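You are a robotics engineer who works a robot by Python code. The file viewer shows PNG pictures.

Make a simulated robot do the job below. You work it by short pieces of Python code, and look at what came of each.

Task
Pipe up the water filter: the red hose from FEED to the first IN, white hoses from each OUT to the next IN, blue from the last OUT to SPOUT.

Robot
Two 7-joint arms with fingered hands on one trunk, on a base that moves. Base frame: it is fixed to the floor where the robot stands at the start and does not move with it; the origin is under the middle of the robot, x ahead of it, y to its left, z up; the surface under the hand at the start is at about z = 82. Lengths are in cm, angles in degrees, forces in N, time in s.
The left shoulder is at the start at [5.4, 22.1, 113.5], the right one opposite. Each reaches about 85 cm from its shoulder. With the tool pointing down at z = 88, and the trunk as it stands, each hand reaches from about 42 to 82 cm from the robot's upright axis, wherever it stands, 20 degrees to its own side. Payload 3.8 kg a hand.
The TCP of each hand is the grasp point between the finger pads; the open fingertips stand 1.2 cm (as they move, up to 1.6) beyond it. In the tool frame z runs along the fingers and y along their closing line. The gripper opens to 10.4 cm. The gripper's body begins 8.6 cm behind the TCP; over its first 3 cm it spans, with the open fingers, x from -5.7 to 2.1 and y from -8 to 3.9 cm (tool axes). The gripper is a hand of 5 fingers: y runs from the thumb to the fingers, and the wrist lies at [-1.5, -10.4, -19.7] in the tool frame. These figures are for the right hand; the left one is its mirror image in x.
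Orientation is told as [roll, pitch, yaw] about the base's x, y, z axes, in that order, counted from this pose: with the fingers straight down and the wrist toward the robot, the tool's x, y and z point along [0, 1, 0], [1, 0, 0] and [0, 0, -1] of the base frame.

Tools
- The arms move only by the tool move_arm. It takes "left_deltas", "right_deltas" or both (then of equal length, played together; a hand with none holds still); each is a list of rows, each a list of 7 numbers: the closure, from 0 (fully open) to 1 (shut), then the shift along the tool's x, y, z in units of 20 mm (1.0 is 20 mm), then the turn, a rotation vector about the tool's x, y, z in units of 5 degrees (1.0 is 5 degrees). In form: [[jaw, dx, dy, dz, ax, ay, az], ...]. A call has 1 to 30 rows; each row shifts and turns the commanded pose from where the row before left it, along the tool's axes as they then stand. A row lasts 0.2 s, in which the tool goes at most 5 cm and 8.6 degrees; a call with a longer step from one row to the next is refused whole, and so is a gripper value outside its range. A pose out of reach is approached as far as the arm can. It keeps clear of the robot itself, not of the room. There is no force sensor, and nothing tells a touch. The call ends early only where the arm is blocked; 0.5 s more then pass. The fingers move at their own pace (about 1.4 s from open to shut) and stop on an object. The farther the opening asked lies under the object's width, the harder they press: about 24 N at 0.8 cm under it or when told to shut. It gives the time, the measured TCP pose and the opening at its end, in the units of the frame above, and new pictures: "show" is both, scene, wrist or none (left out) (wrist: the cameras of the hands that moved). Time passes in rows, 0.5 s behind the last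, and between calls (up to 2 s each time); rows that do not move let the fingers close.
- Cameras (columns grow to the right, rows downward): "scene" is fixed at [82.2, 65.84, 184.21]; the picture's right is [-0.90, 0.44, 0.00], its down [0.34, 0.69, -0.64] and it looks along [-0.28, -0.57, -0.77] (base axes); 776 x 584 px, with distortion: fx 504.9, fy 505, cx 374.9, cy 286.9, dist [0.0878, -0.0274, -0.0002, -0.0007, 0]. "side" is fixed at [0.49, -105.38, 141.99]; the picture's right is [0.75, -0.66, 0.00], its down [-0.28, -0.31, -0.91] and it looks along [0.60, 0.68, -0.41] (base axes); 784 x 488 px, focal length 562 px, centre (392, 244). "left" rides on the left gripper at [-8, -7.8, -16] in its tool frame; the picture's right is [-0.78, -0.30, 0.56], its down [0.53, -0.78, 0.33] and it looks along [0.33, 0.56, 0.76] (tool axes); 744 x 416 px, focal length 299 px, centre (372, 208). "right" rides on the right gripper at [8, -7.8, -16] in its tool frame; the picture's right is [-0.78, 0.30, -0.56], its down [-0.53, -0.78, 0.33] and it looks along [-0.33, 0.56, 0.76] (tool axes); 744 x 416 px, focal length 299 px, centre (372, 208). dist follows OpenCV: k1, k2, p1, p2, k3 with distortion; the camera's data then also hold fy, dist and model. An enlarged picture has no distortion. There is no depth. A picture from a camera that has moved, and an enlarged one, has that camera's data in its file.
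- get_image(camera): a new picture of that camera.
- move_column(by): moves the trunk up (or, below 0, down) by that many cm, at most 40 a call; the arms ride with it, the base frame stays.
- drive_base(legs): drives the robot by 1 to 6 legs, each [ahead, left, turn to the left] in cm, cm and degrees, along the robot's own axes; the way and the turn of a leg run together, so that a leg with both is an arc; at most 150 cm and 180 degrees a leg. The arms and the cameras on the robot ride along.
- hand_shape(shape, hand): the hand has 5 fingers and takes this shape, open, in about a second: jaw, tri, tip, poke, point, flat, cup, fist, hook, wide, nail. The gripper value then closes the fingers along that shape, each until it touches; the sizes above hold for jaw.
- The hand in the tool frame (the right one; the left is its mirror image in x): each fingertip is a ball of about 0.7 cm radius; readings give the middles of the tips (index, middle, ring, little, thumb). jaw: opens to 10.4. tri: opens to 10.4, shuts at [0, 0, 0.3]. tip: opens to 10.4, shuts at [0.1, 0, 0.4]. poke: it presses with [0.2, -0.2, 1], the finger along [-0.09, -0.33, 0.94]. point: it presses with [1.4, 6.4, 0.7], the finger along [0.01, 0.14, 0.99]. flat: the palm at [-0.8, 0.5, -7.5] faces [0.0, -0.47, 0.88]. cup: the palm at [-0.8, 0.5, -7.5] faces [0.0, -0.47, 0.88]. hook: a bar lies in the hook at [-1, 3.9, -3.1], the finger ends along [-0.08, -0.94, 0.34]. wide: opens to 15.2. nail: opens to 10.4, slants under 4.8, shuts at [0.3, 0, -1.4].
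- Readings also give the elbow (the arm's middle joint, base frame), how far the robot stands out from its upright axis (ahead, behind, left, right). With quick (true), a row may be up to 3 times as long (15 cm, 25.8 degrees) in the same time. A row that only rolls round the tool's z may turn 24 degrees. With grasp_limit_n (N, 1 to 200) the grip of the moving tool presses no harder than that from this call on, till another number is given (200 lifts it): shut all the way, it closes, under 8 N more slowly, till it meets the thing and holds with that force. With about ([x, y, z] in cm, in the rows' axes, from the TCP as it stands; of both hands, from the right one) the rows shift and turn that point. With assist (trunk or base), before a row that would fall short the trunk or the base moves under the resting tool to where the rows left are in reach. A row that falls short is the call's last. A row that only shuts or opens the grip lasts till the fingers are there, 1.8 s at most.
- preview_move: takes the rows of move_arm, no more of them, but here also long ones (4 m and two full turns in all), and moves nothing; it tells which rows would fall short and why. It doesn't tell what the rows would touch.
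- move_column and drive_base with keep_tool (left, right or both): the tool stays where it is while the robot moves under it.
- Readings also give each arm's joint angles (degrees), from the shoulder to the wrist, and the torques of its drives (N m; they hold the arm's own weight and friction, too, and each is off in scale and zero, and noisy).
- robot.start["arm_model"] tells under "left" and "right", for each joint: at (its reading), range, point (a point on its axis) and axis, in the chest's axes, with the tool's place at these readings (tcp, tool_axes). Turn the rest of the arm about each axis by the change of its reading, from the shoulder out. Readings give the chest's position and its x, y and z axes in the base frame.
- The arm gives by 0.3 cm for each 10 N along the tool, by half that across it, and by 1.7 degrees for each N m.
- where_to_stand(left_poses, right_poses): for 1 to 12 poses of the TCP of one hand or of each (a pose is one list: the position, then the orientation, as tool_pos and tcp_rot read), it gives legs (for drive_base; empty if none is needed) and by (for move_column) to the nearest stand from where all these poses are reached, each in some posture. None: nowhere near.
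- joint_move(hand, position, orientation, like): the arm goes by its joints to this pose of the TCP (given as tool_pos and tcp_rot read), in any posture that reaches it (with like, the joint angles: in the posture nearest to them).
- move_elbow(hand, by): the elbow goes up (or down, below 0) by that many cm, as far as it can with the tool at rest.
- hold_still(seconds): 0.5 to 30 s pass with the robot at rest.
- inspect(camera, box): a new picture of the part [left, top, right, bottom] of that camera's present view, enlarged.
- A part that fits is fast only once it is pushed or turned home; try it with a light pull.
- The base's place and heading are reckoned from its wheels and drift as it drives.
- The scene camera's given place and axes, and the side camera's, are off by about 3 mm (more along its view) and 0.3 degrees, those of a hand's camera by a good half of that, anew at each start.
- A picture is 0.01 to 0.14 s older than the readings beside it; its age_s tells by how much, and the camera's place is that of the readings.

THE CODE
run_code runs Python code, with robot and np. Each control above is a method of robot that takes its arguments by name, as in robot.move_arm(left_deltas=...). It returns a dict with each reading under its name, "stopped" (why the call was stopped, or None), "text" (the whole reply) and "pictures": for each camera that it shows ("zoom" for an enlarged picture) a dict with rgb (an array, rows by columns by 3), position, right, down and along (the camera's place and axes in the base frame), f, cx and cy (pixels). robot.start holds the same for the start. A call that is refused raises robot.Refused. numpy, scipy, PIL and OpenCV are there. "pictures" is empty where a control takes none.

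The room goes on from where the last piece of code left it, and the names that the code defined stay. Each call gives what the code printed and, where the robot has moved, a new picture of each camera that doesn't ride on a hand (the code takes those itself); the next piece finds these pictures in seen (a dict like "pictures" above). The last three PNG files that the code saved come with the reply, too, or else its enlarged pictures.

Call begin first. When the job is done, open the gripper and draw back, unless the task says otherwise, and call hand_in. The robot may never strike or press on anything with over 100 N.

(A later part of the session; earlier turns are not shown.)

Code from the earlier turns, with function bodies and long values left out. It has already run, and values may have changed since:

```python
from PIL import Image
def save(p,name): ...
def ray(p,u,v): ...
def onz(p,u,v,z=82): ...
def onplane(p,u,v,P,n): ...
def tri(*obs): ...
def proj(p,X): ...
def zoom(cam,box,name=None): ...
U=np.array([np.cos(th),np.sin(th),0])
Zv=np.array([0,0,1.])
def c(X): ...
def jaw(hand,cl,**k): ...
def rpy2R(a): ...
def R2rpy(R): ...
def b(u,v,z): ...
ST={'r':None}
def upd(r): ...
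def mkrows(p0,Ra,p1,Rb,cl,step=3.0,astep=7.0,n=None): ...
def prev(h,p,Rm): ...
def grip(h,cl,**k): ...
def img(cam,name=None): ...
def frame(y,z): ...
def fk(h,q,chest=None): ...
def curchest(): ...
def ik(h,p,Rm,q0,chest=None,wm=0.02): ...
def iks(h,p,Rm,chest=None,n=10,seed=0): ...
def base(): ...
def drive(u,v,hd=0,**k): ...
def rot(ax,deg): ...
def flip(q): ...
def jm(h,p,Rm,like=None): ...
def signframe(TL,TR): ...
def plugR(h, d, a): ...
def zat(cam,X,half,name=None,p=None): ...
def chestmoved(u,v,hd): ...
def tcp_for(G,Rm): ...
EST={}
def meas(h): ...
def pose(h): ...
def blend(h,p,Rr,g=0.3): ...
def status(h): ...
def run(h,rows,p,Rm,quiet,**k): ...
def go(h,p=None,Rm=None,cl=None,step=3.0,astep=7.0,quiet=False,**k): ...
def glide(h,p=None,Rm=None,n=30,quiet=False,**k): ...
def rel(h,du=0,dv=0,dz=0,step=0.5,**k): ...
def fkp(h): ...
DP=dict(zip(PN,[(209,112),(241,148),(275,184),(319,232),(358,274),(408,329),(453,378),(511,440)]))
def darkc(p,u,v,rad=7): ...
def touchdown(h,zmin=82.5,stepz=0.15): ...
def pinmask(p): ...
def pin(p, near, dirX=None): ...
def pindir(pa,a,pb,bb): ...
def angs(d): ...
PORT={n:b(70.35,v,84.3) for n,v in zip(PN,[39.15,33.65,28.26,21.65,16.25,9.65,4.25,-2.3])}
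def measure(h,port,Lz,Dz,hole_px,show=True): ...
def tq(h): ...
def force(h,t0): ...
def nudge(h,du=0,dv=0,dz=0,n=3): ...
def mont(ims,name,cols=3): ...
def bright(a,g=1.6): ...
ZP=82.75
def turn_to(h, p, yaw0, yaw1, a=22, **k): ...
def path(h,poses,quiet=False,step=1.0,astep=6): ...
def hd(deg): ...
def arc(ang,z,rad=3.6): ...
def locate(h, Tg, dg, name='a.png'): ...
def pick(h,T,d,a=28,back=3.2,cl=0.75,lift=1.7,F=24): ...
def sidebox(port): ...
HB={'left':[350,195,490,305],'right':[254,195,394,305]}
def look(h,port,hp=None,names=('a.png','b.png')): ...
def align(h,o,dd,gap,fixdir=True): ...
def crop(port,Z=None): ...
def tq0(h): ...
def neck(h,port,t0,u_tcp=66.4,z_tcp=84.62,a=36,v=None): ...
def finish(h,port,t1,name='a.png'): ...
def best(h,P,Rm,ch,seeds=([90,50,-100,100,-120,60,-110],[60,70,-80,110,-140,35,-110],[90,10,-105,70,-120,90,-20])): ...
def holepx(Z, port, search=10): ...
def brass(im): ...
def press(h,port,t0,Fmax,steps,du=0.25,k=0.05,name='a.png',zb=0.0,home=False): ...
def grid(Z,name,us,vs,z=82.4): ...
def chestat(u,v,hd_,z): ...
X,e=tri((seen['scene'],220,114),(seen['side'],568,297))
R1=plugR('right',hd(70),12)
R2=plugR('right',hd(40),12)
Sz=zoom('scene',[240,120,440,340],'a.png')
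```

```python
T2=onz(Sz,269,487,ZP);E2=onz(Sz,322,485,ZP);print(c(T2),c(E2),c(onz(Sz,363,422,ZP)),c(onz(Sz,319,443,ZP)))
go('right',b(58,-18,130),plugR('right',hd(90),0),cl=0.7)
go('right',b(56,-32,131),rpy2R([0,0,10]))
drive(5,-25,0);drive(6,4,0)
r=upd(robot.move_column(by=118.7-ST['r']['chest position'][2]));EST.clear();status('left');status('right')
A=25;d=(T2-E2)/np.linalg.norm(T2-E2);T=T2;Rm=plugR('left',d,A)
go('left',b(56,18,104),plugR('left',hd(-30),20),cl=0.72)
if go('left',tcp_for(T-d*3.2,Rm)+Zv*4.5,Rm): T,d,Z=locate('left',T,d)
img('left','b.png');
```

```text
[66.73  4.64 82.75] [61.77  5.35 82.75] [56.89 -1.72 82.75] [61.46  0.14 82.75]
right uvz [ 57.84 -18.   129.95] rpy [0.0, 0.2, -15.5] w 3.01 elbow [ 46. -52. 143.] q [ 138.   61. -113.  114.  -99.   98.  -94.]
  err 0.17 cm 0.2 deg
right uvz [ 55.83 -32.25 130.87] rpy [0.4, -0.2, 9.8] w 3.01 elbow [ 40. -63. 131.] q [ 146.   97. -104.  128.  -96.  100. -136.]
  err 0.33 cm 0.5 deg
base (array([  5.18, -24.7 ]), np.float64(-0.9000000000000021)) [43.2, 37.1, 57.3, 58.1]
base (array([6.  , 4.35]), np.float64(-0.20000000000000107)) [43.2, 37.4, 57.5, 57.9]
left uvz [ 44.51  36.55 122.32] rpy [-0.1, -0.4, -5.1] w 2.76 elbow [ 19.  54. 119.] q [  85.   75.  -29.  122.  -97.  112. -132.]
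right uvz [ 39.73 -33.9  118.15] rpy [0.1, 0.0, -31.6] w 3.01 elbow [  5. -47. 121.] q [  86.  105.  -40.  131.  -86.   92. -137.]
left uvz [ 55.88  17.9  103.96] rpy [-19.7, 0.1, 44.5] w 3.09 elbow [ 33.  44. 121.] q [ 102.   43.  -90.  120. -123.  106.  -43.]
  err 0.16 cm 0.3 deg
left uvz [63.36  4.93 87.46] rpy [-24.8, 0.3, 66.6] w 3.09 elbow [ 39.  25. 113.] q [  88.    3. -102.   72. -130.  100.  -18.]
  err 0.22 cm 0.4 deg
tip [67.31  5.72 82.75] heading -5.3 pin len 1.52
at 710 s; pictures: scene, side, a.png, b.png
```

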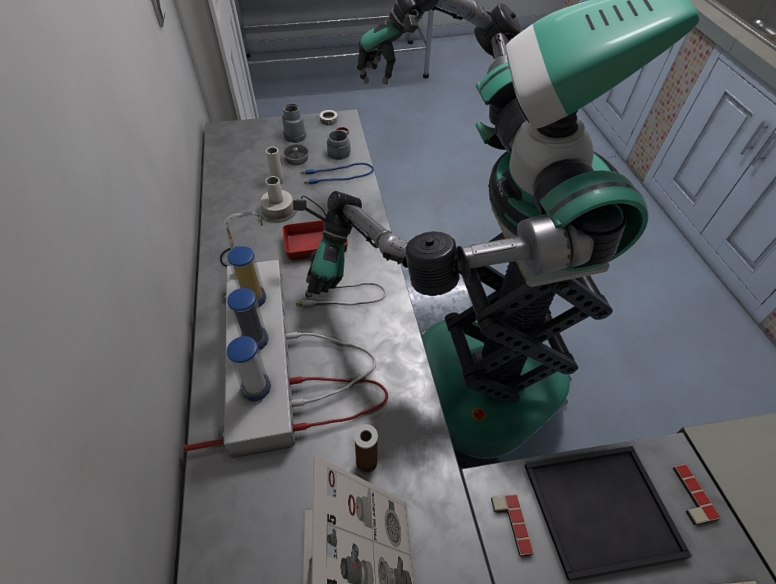

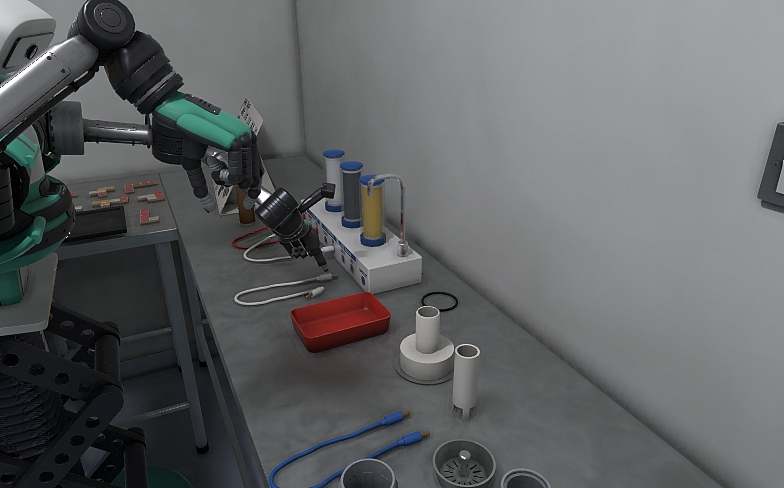

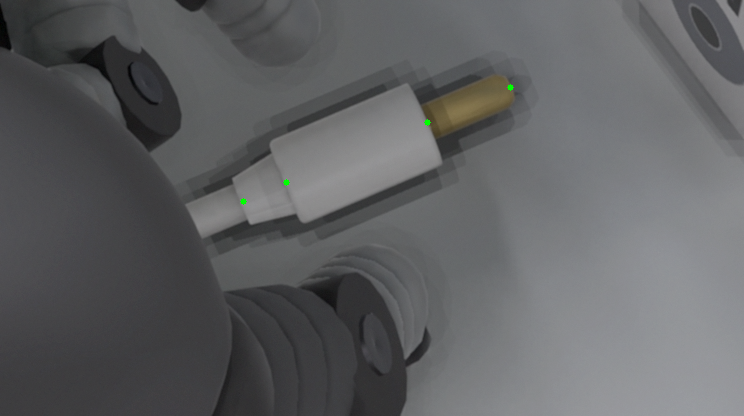

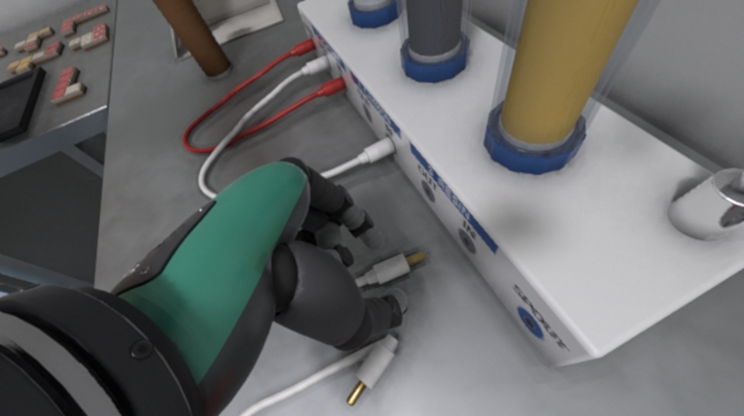

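```python
PORT['OUT2']=b(70.6,22.3,84.4)
pick('left',T,d,A,lift=2.0)
glide('left',b(63,12,87.5),plugR('left',U,A),n=10,quiet=True)
glide('left',b(63,22,87.2),n=12,quiet=True)
glide('left',PORT['OUT2']-b(3.3,-0.2,-0.55)-U*2.6,n=8)
o,dd,H=look('left','OUT2')
zoom('scene',[270,250,430,430],'c.png');
```

```text
cmd 83.69 meas 83.66 fk 83.78 tq 20.8
  cmd 83.54 meas 83.55 fk 83.57 tq 21.7
  cmd 83.39 meas 83.33 fk 83.47 tq 21.9
  cmd 83.24 meas 83.21 fk 83.36 tq 21.3
  cmd 83.09 meas 83.19 fk 83.29 tq 19.5
  cmd 82.94 meas 83.19 fk 83.32 tq 17.0
left width 1.01 [[-0.07, 1.09, 0.38], [0.9, -0.34, -4.89], [2.47, -0.63, -5.71], [3.58, -0.8, -6.29], [-0.17, -1.26, 0.32]]
left width 0.85 [[-0.07, 1.04, 0.36], [0.87, -0.37, -5.56], [2.48, -0.67, -6.32], [3.64, -0.66, -6.79], [-0.17, -1.26, 0.32]]
left uvz [63.95  6.07 84.9 ] rpy [-24.9, 0.0, 69.2] w 0.85 elbow [ 39.  24. 112.] q [  86.    2. -104.   68. -130.   99.  -16.]
  err 0.21 cm 0.2 deg
  tq [15.99, -1.89, 6.5, 0.15, -0.55, 0.73, 0.05] tips [-0.13, 1.13, 0.43] [-0.05, -1.23, 0.19] w 0.85
left uvz [64.84 22.61 84.89] rpy [-25.1, -0.1, 74.4] w 0.91 elbow [ 37.  37. 114.] q [  88.   28. -106.   85. -132.   95.  -16.]
  err 0.19 cm 0.1 deg
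tip [68.29 22.1  84.47] [0.2, 0.2] hole [70.73 22.81 83.79] [0.03, 0.03] hole-tip [ 2.44  0.72 -0.68] yaw,pitch [1.7 1.4] px [406. 217.] [323. 238.]
at 728 s; pictures: scene, side, a.png, b.png, c.png
```

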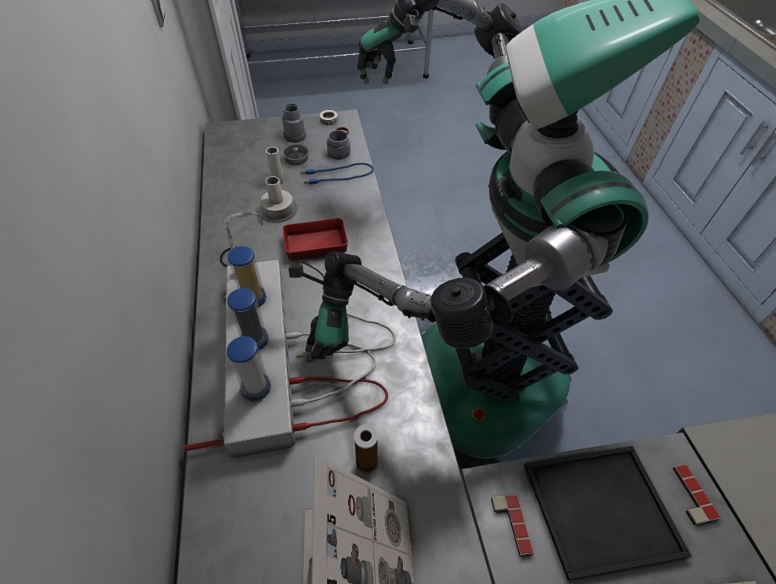

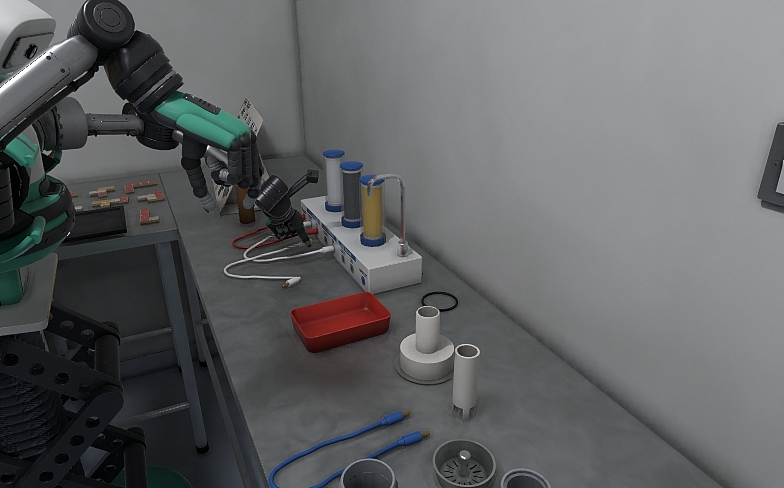

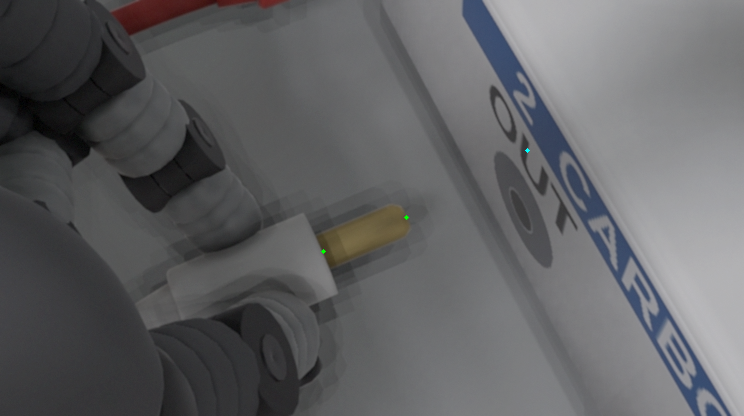

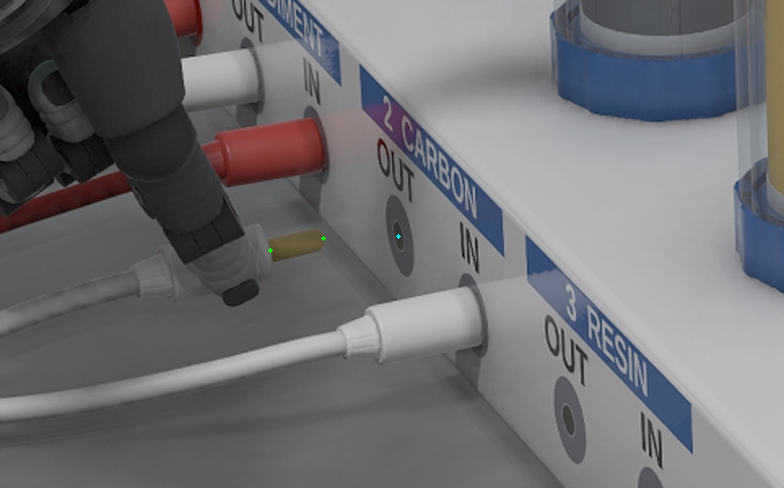

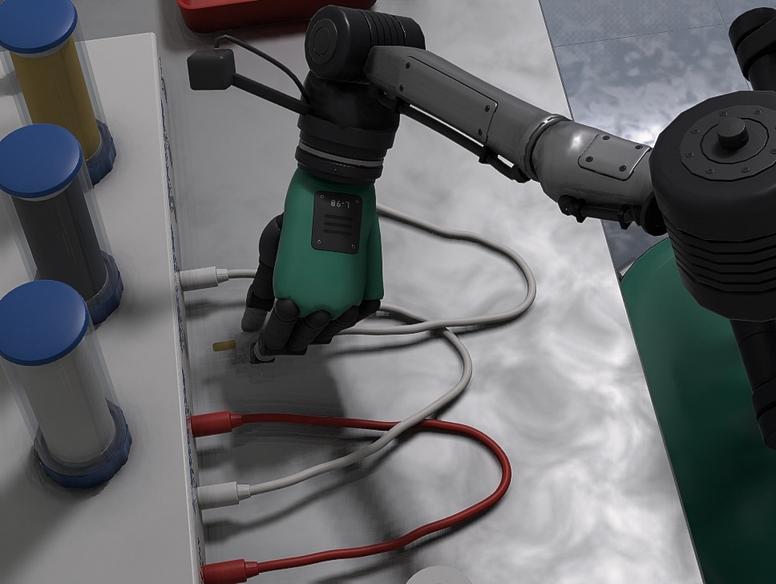

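```python
o,dd,H=look('left','OUT2',(520,208))
PORT['OUT2']=H.copy()
align('left',o,dd,0.7)
o,dd,H=look('left','OUT2')
```

```text
tip [68.29 22.1  84.47] [0.2, 0.2] hole [70.14 21.6  84.35] [0.2, 0.2] hole-tip [ 1.85 -0.5  -0.12] yaw,pitch [1.9 1.2] px [406. 217.] [323. 238.]
tip [69.5  21.62 84.33] [0.18, 0.18] hole [70.13 21.47 84.43] [0.16, 0.16] hole-tip [ 0.63 -0.15  0.11] yaw,pitch [-1. -0.] px [406. 221.] [384. 222.]
at 729 s; pictures: scene, side, a.png, b.png
```

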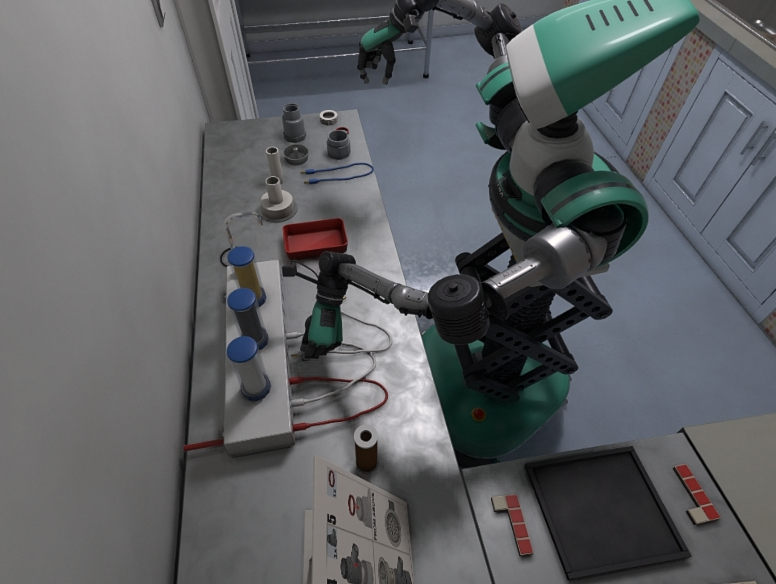

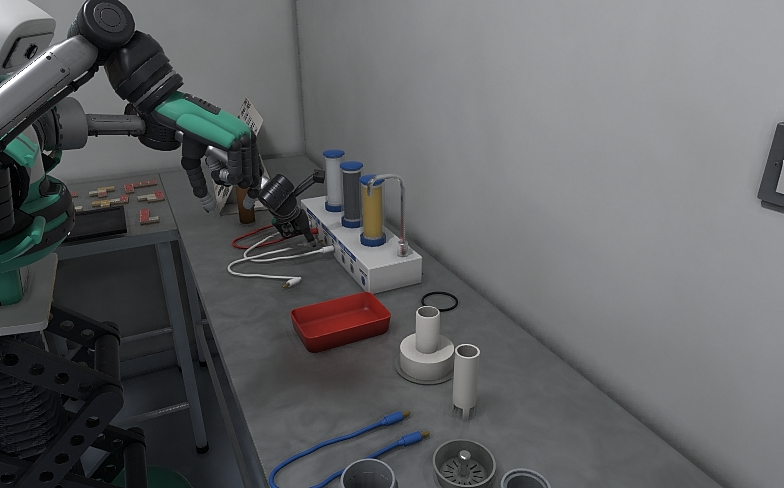

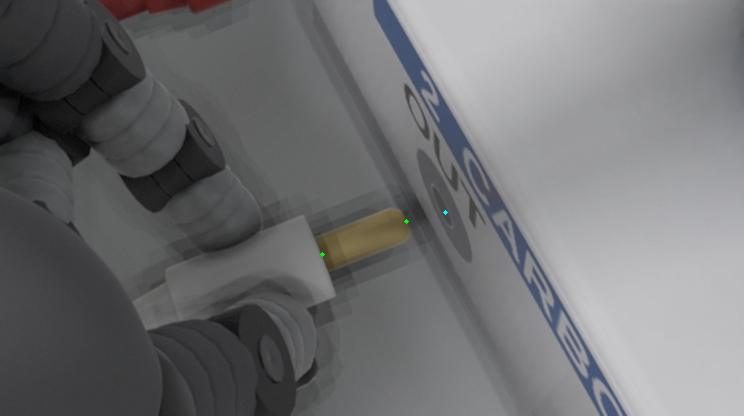

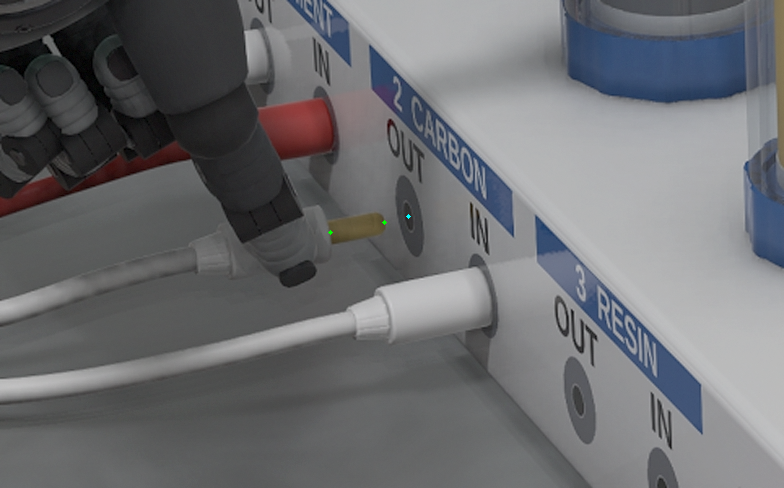

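```python
o,dd,H=look('left','OUT2',(442,206))
align('left',o,dd,0.25,fixdir=False)
t0=tq0('left');print(c(fkp('left')))
press('left','OUT2',t0,7.5,7)
Image.fromarray(bright(zoom('left',HB['left'])['rgb'],1.4)).save('b.png');print(c(meas('left')[0]))
```

```text
tip [69.5  21.62 84.32] [0.18, 0.18] hole [70.17 21.61 84.37] [0.18, 0.18] hole-tip [ 0.66 -0.01  0.04] yaw,pitch [-1.  -0.2] px [406. 221.] [384. 222.]
[66.27 22.17 85.05]
0 [66.51 22.07 85.  ] F [-0.1  0.2  0.2] [-0.17, 0.97, 0.41] [-0.35, -1.34, 0.3] brass 2153
1 [66.74 22.06 84.98] F [ 0.   0.4 -0.1] [-0.17, 0.97, 0.41] [-0.35, -1.34, 0.3] brass 2272
2 [66.98 22.08 84.94] F [-0.2  0.2  0.6] [-0.17, 0.97, 0.41] [-0.19, -1.31, 0.29] brass 2360
3 [67.12 22.08 84.98] F [ 2.4 -0.1 -0.4] [-0.17, 0.97, 0.41] [-0.19, -1.31, 0.29] brass 2293
4 [67.32 21.94 84.93] F [ 4.2  0.3 -0.5] [-0.08, 0.84, 0.34] [-0.19, -1.31, 0.29] brass 2018
5 [67.61 22.09 85.01] F [ 3.7 -0.2 -0.1] [-0.22, 1.0, 0.36] [-0.21, -1.2, 0.24] brass 1529
6 [67.79 22.08 85.  ] F [ 5.4 -0.5  0.3] [-0.08, 1.04, 0.35] [-0.21, -1.2, 0.24] brass 936
[67.83 22.1  84.91]
at 735 s; pictures: scene, side, a.png, b.png
```

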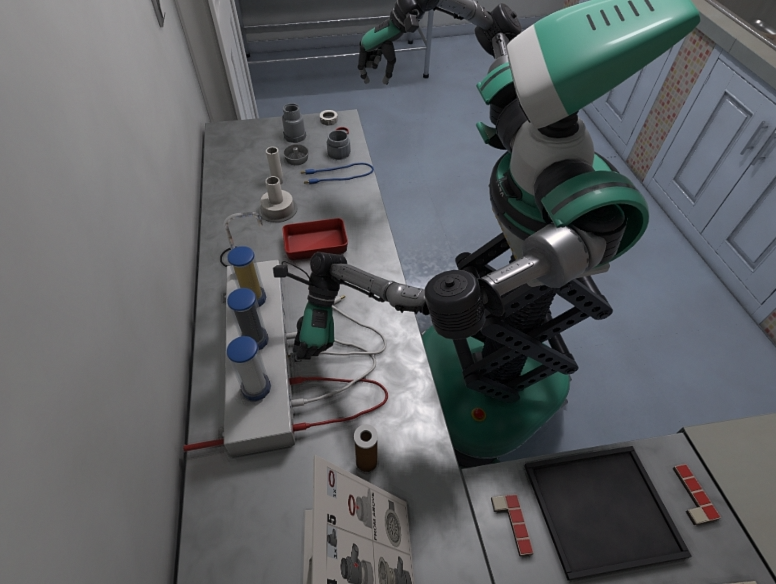

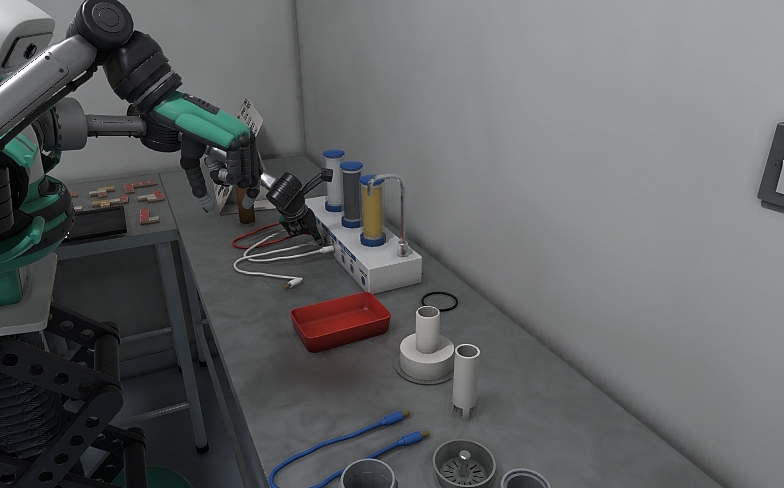

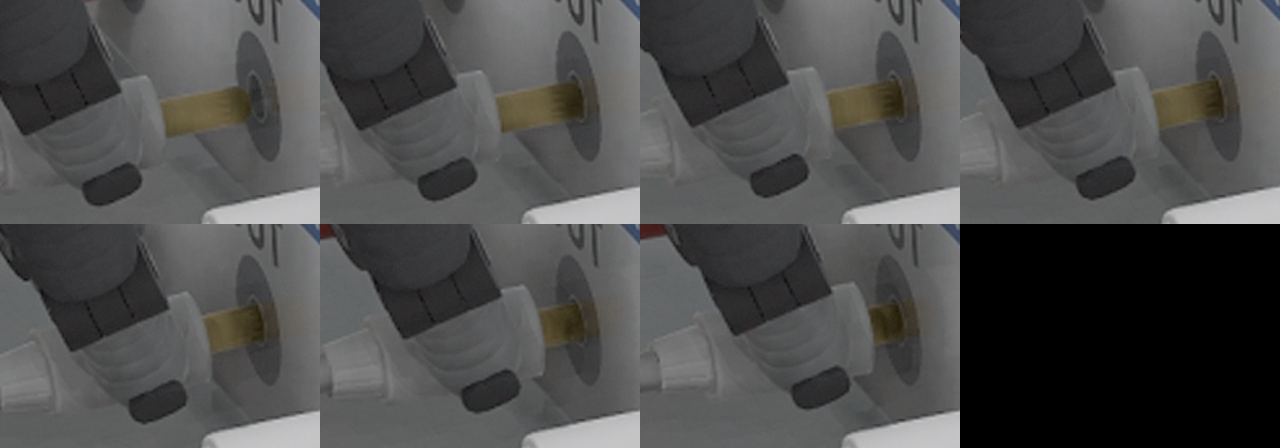

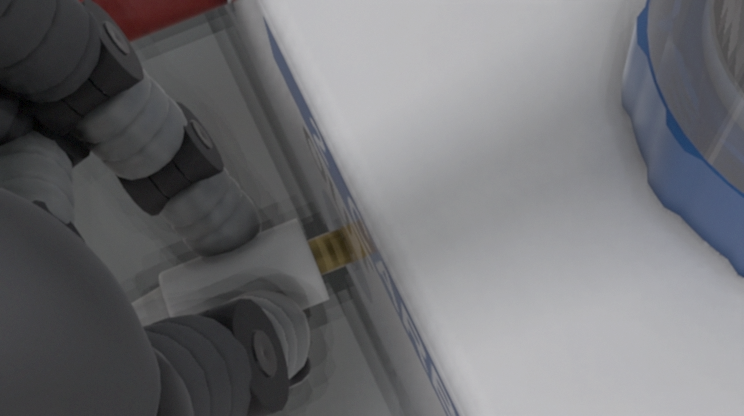

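```python
t1=neck('left','OUT2',t0,u_tcp=65.8,z_tcp=84.55,v=21.98)
Image.fromarray(bright(zoom('left',HB['left'])['rgb'],1.4)).save('b.png')
press('left','OUT2',t1,22,9,du=0.3,zb=0.0,home=True)
Image.fromarray(bright(zoom('left',HB['left'])['rgb'],1.4)).save('c.png')
```

```text
left width 2.19 [[-0.05, 1.86, 0.45], [0.8, -0.39, -4.85], [2.46, -0.72, -5.62], [3.69, -0.8, -6.31], [-0.02, -2.04, 0.25]]
left uvz [65.68 21.88 84.48] rpy [-35.4, 0.2, 74.4] w 2.24 elbow [ 37.  37. 113.] q [  87.   27. -109.   88. -141.   93.   -6.]
  err 0.17 cm 0.7 deg
left width 0.0 [[-0.03, 1.01, 0.5], [0.8, -0.38, -5.28], [2.48, -0.74, -6.04], [3.59, -0.76, -6.64], [0.05, -0.82, 0.35]]
side load [ 1.63 -0.42 -0.47]
0 [65.74 21.99 84.54] F [ 8.2  0.3 -1.7] [-0.03, 1.01, 0.5] [0.05, -0.82, 0.35] brass 960
1 [65.92 22.05 84.7 ] F [11.3 -0.5  0.1] [-0.03, 1.01, 0.5] [0.08, -0.84, 0.37] brass 598
2 [65.93 21.97 84.75] F [15.  -0.7 -2. ] [-0.03, 1.01, 0.5] [0.09, -0.75, 0.32] brass 322
3 [66.3  21.84 84.86] F [13.1  0.   0. ] [-0.03, 1.01, 0.5] [0.09, -0.75, 0.32] brass 0
4 [66.43 21.98 84.69] F [18.6  0.1  0. ] [-0.03, 1.01, 0.5] [0.09, -0.75, 0.32] brass 0
at 744 s; pictures: scene, side, b.png, a.png, c.png
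```

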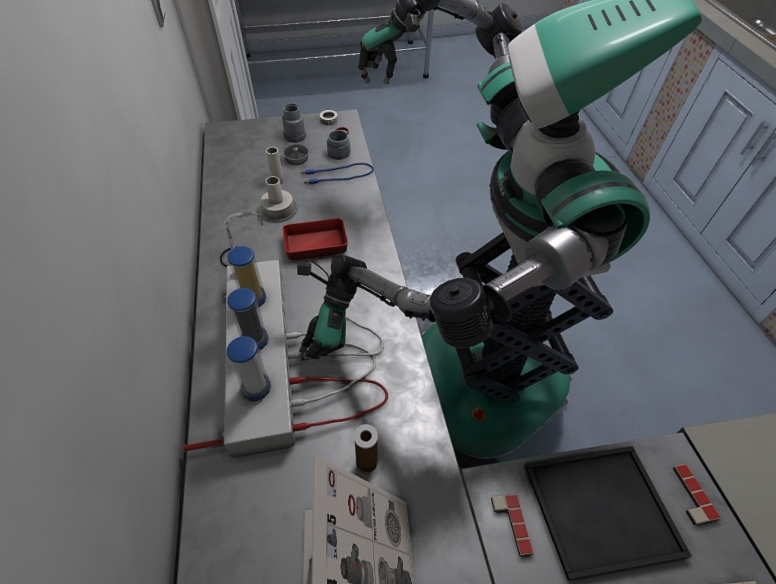

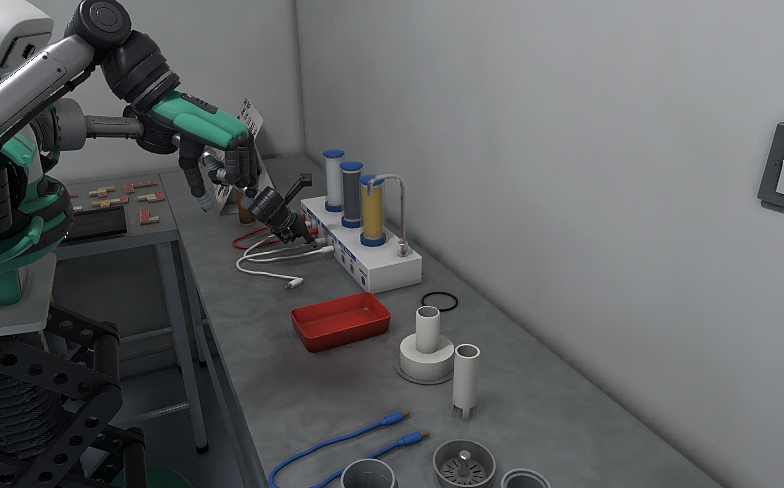

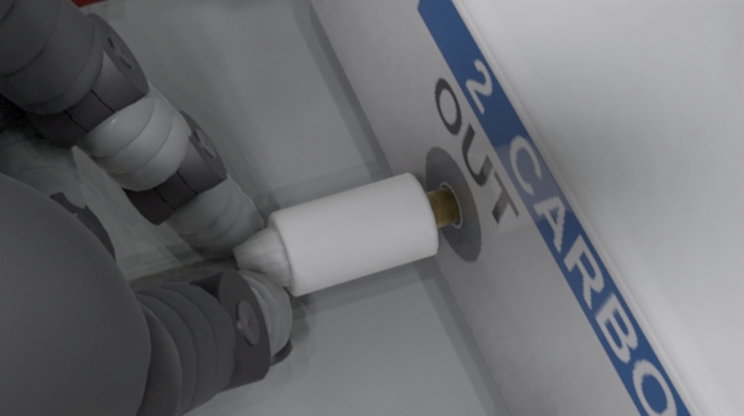

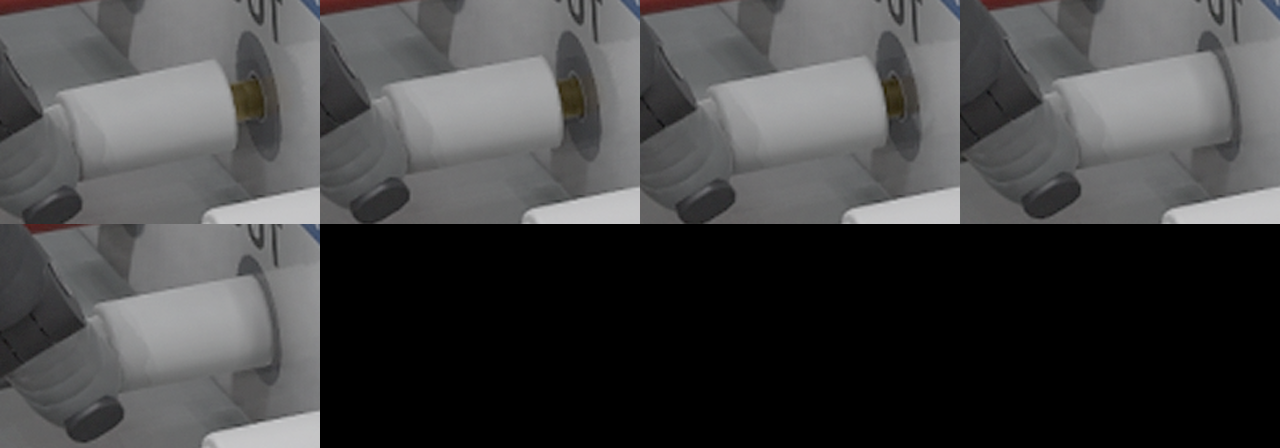

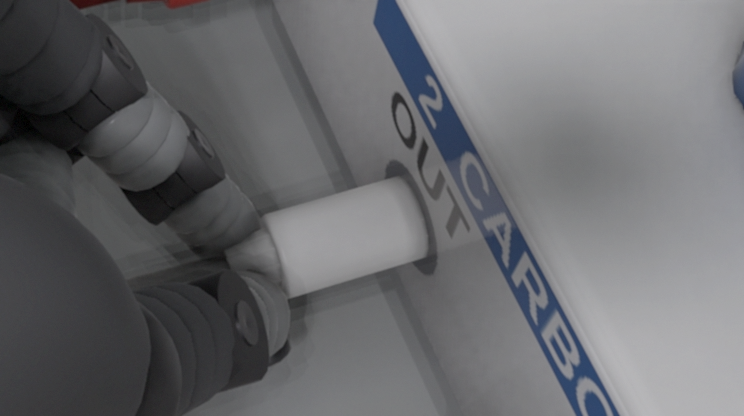

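```python
nudge('left',0.2);print(force('left',t1))
finish('left','OUT2',t1)
go('left',b(58,12,94),plugR('left',hd(-40),15))
go('left',b(54,6,89),plugR('left',hd(-88),12),cl=0.95,grasp_limit_n=8)
La=img('left');grid(La,'b.png',range(45,71,5),range(-10,21,5),ZP)
Z=zoom('left',[300,140,560,330]);grid(Z,'c.png',range(50,64,1),range(-2,11,1),ZP)
```

```text
[22.33  0.54 -0.87]
 pull [10.6  1.2 -1.4]
 pull [-1.8  1.9 -0.2]
 pull [-3.   2.1 -0.9]
 push [ 8.8  1.7 -2.2]
 rest [ 1.3  1.5 -0.1]
left width 2.5 [[0.03, 2.03, 0.37], [0.86, -0.39, -4.8], [2.49, -0.68, -5.59], [3.63, -0.87, -6.18], [0.07, -2.09, 0.25]]
left uvz [57.86 12.03 94.09] rpy [-15.0, -0.4, 34.6] w 2.41 elbow [ 37.  39. 120.] q [ 101.   31. -104.  109. -127.   92.  -43.]
  err 0.17 cm 0.4 deg
left uvz [53.96  5.97 89.02] rpy [-12.0, 0.2, -13.6] w 0.72 elbow [ 35.  41. 119.] q [ 100.   36. -111.  116. -137.   62.  -77.]
  err 0.05 cm 0.3 deg
at 756 s; pictures: scene, side, a.png, b.png, c.png
```

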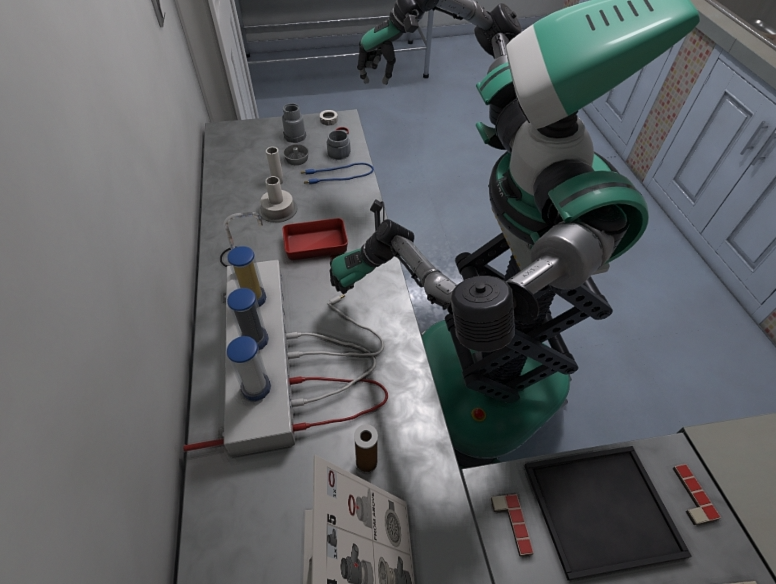

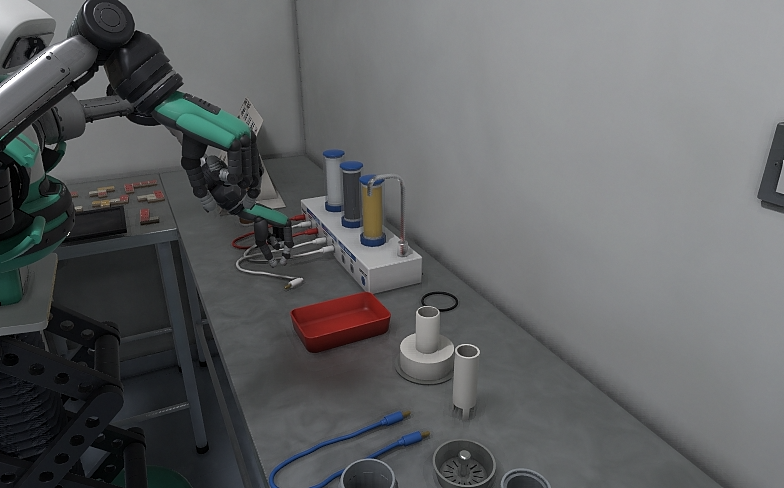

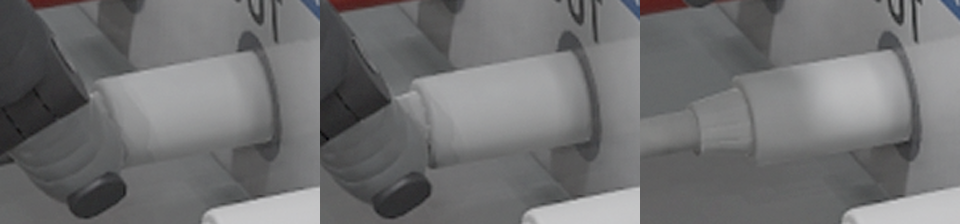

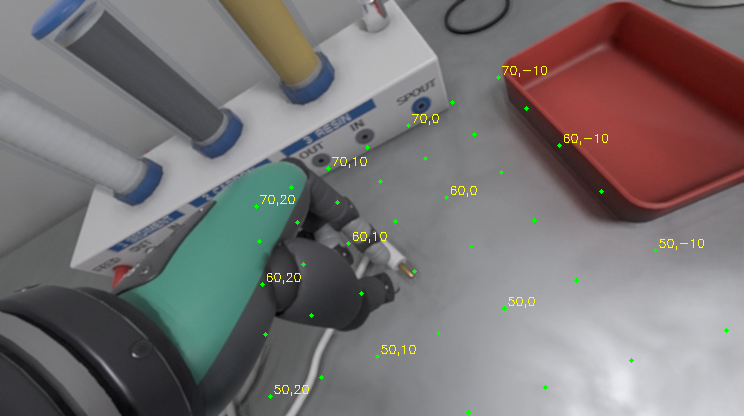

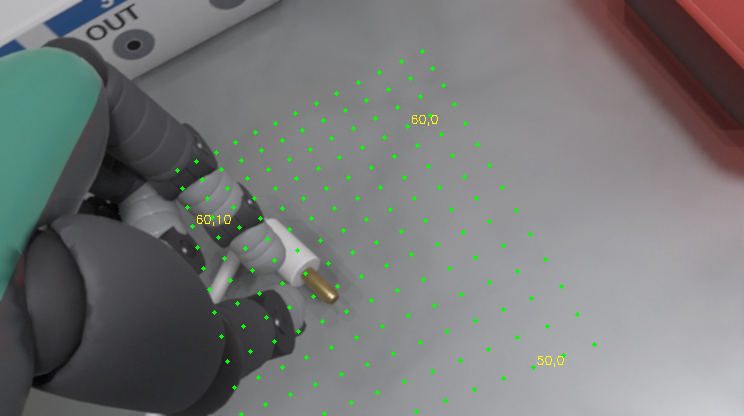

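```python
import inspect as _i
img('scene','s.png'); img('side','d.png'); img('left','l.png')
```

```text
at 756 s; pictures: s.png, d.png, l.png
```

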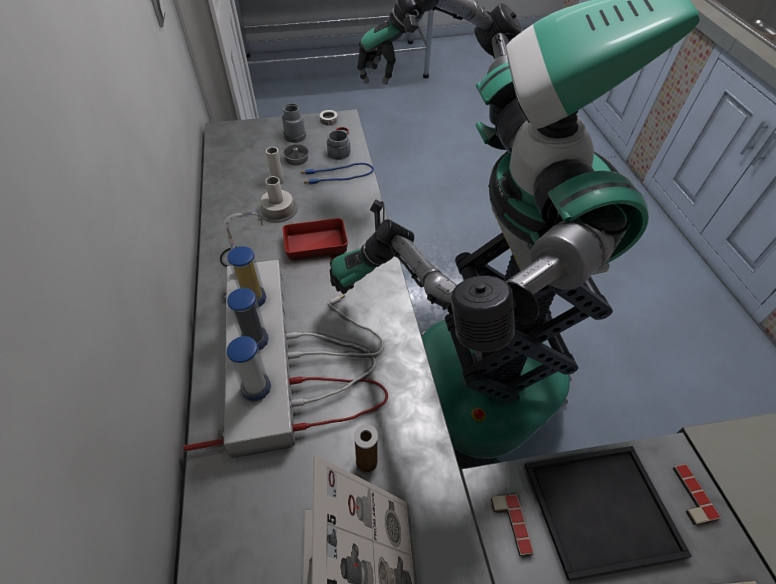

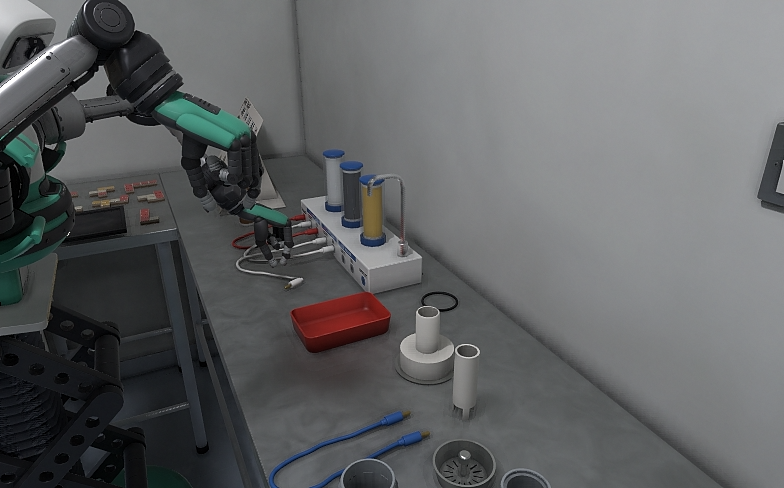

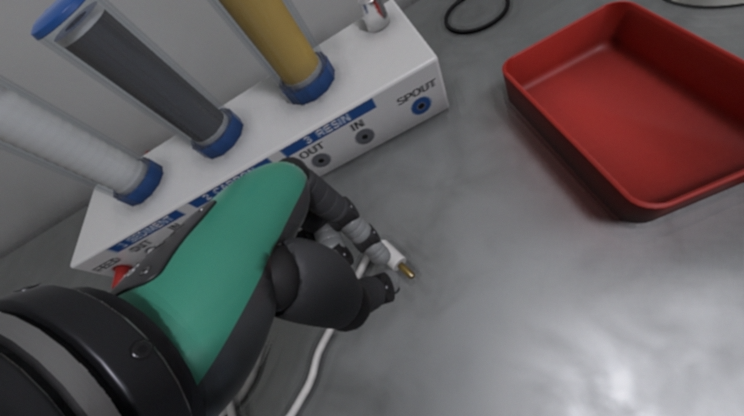

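```python
Z1=zat('scene',b(56,8,82.7),55);grid(Z1,'a.png',range(46,68,2),range(0,20,2),z=ZP)
Z2=zat('side',b(56,8,82.7),50);grid(Z2,'b.png',range(46,68,2),range(0,20,2),z=ZP)
Z3=zat('left',b(56,6,82.7),90,'c.png')
print(PORT,{k:c(v) for k,v in PORT.items()},DP,HB)
```

```text
{'FEED': array([78.22, 19.06, 84.3 ]), 'OUT1': array([76.69, 13.51, 84.42]), 'IN1': array([75.33,  8.56, 84.3 ]), 'OUT2': array([73.36,  2.19, 84.35]), 'IN2': array([71.98, -3.22, 84.45]), 'OUT3': array([70.39, -9.38, 84.3 ]), 'IN3': array([ 68.95, -14.58,  84.3 ]), 'SPOUT': array([ 67.21, -20.9 ,  84.3 ])} {'FEED': array([70.35, 39.15, 84.3 ]), 'OUT1': array([70.35, 33.39, 84.42]), 'IN1': array([70.35, 28.26, 84.3 ]), 'OUT2': array([70.14, 21.6 , 84.35]), 'IN2': array([70.25, 16.01, 84.45]), 'OUT3': array([70.35,  9.65, 84.3 ]), 'IN3': array([70.35,  4.25, 84.3 ]), 'SPOUT': array([70.35, -2.3 , 84.3 ])} {'FEED': (np.float64(208.02716697547908), np.float64(112.35674876471096)), 'OUT1': (np.float64(240.5756788183262), np.float64(147.84740153386673)), 'IN1': (np.float64(274.0014567894083), np.float64(183.9709514167974)), 'OUT2': (np.float64(318.0490518526804), np.float64(231.73176117455932)), 'IN2': (np.float64(356.71935233368737), np.float64(273.65228259707897)), 'OUT3': (np.float64(407.3255521080076), np.float64(328.4680643319599)), 'IN3': (np.float64(452.2316608860856), np.float64(377.2422120418176)), 'SPOUT': (np.float64(510.44352822039434), np.float64(440.43240230381383))} {'left': [350, 195, 490, 305], 'right': [254, 195, 394, 305]}
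at 756 s; pictures: a.png, b.png, c.png
```

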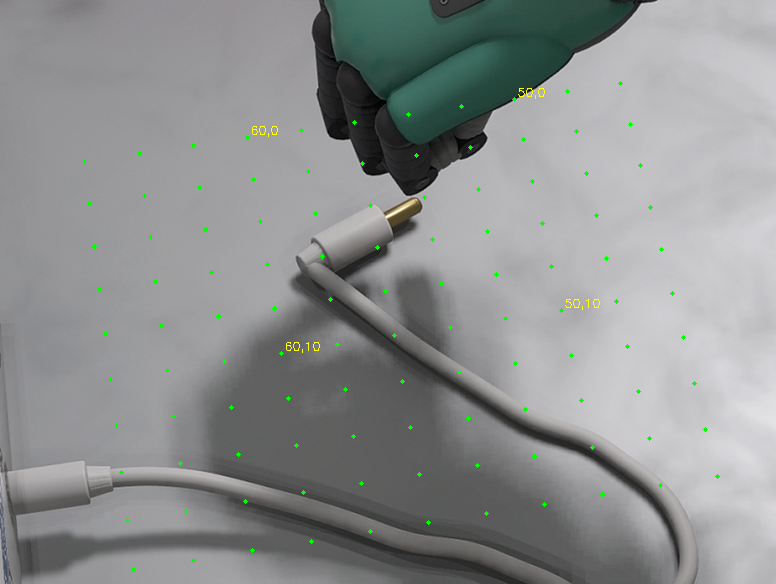

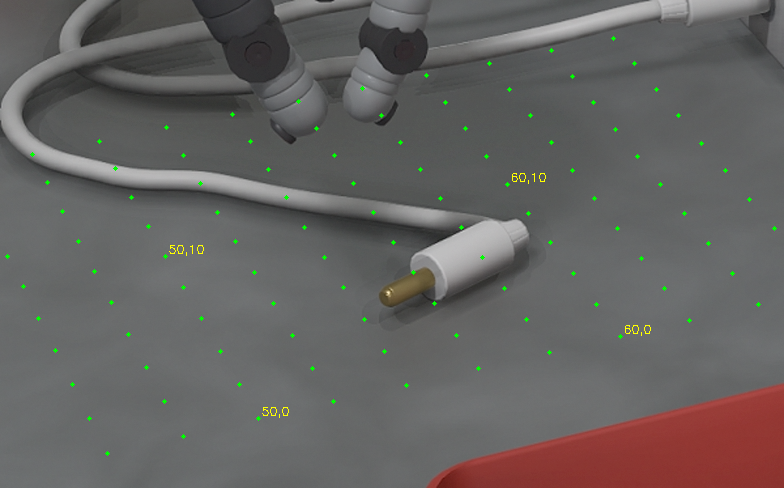

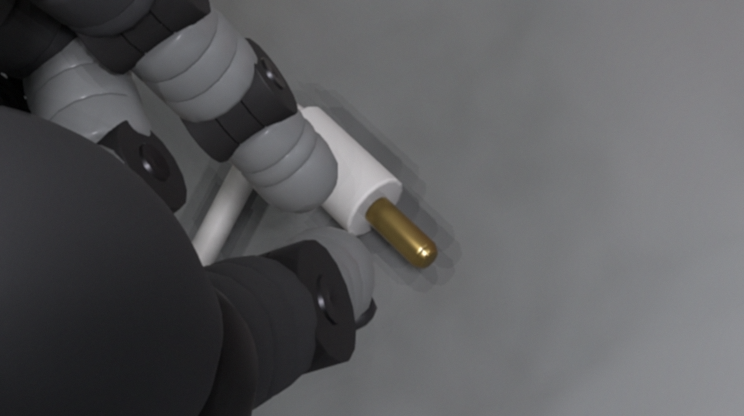

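```python
T,d,Z=locate('left',b(54.7,5.0,ZP),hd(-148))
E=T-d*5.0;E[2]=0;print(c(E),base())
p,Rm=arc(-185,86);print(c(p));print(prev('left',p,Rm)['text'][:400])
```

```text
tip [54.51  5.27 82.75] heading -155.1 pin len 1.72
[59.05  7.37  0.  ] (array([6.01, 4.32]), np.float64(-0.20000000000000107))
[55.46  7.69 86.  ]
every row is in reach
left fingertips at the last pose, as now bent (base frame): [[56.3, -7.8, 85.6], [55.9, -5.5, 90.4], [56.1, -3.7, 90.9], [56.5, -2.5, 91.3], [54.5, -7.0, 85.7]]
at 756 s; pictures: scene, side, a.png
```

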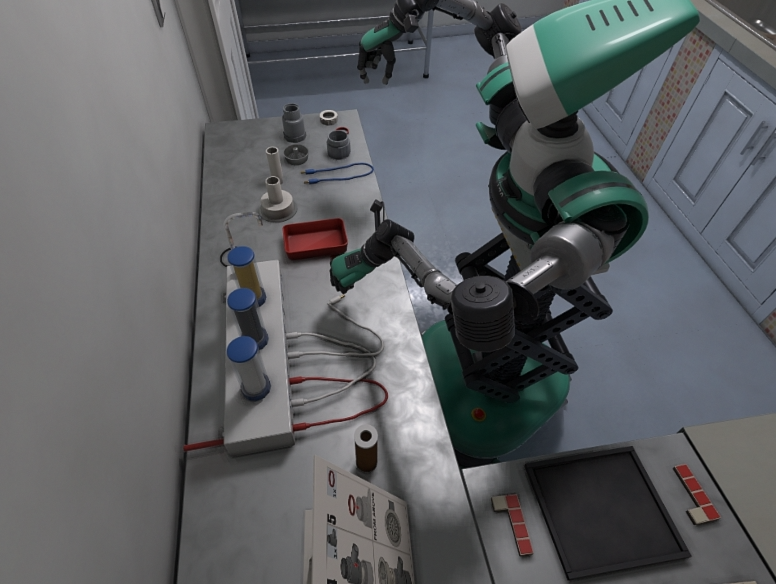

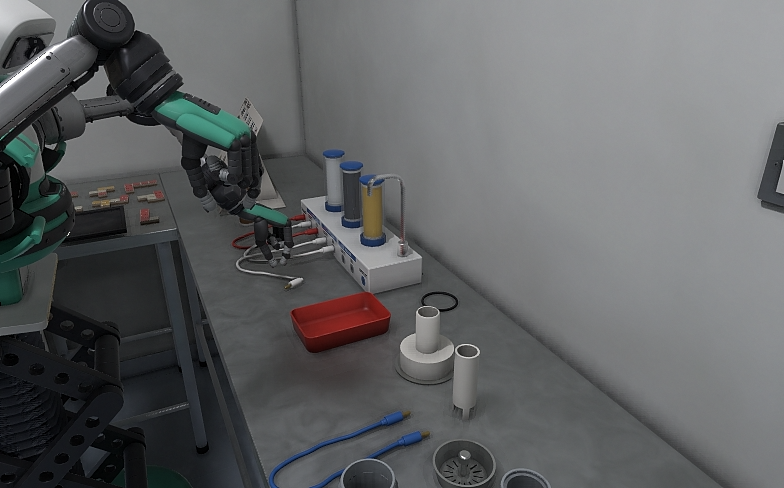

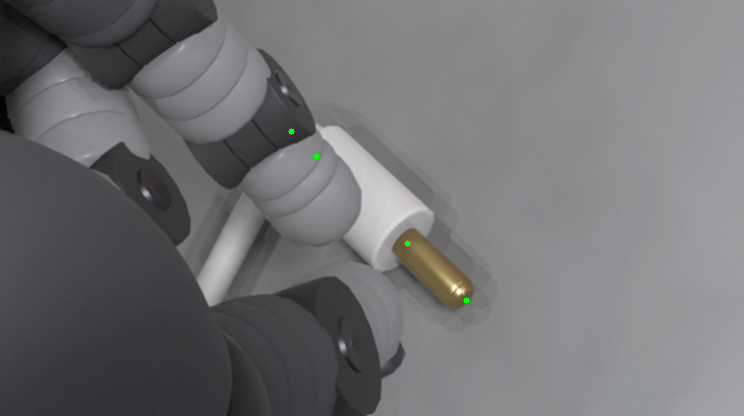

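```python
go('left',*arc(-191,86),step=1.0)
go('left',*arc(-191,83.55),step=0.5)
zat('side',b(56,8,82.7),50,'a.png')
path('left',[arc(a,83.55) for a in range(-180,-84,8)],step=0.7)
zat('side',b(58,6,82.7),50,'b.png')
rel('left',-0.5,0,4.5,step=1)
Z1=zat('scene',b(58,6,82.7),55);grid(Z1,'c.png',range(46,68,2),range(0,20,2),z=ZP)
```

```text
left uvz [55.57  8.23 85.9 ] rpy [-12.3, -0.3, -26.1] w 0.75 elbow [ 34.  43. 118.] q [  98.   41. -115.  111. -136.   45.  -92.]
  err 0.21 cm 0.5 deg
left uvz [55.41  8.17 83.46] rpy [-11.9, 0.1, -26.3] w 0.75 elbow [ 35.  43. 117.] q [  95.   40. -116.  109. -140.   44.  -91.]
  err 0.17 cm 0.2 deg
left uvz [59.08  3.62 83.62] rpy [-11.5, 0.2, 72.5] w 0.75 elbow [ 38.  22. 110.] q [  80.   -3.  -95.   62. -128.  108.  -23.]
  err 0.23 cm 0.5 deg
left uvz [58.59  3.7  88.06] rpy [-11.6, 0.2, 72.4] w 0.75 elbow [ 39.  23. 113.] q [  85.   -1.  -95.   67. -122.  111.  -21.]
  err 0.13 cm 0.3 deg
at 765 s; pictures: scene, side, a.png, b.png, c.png
```

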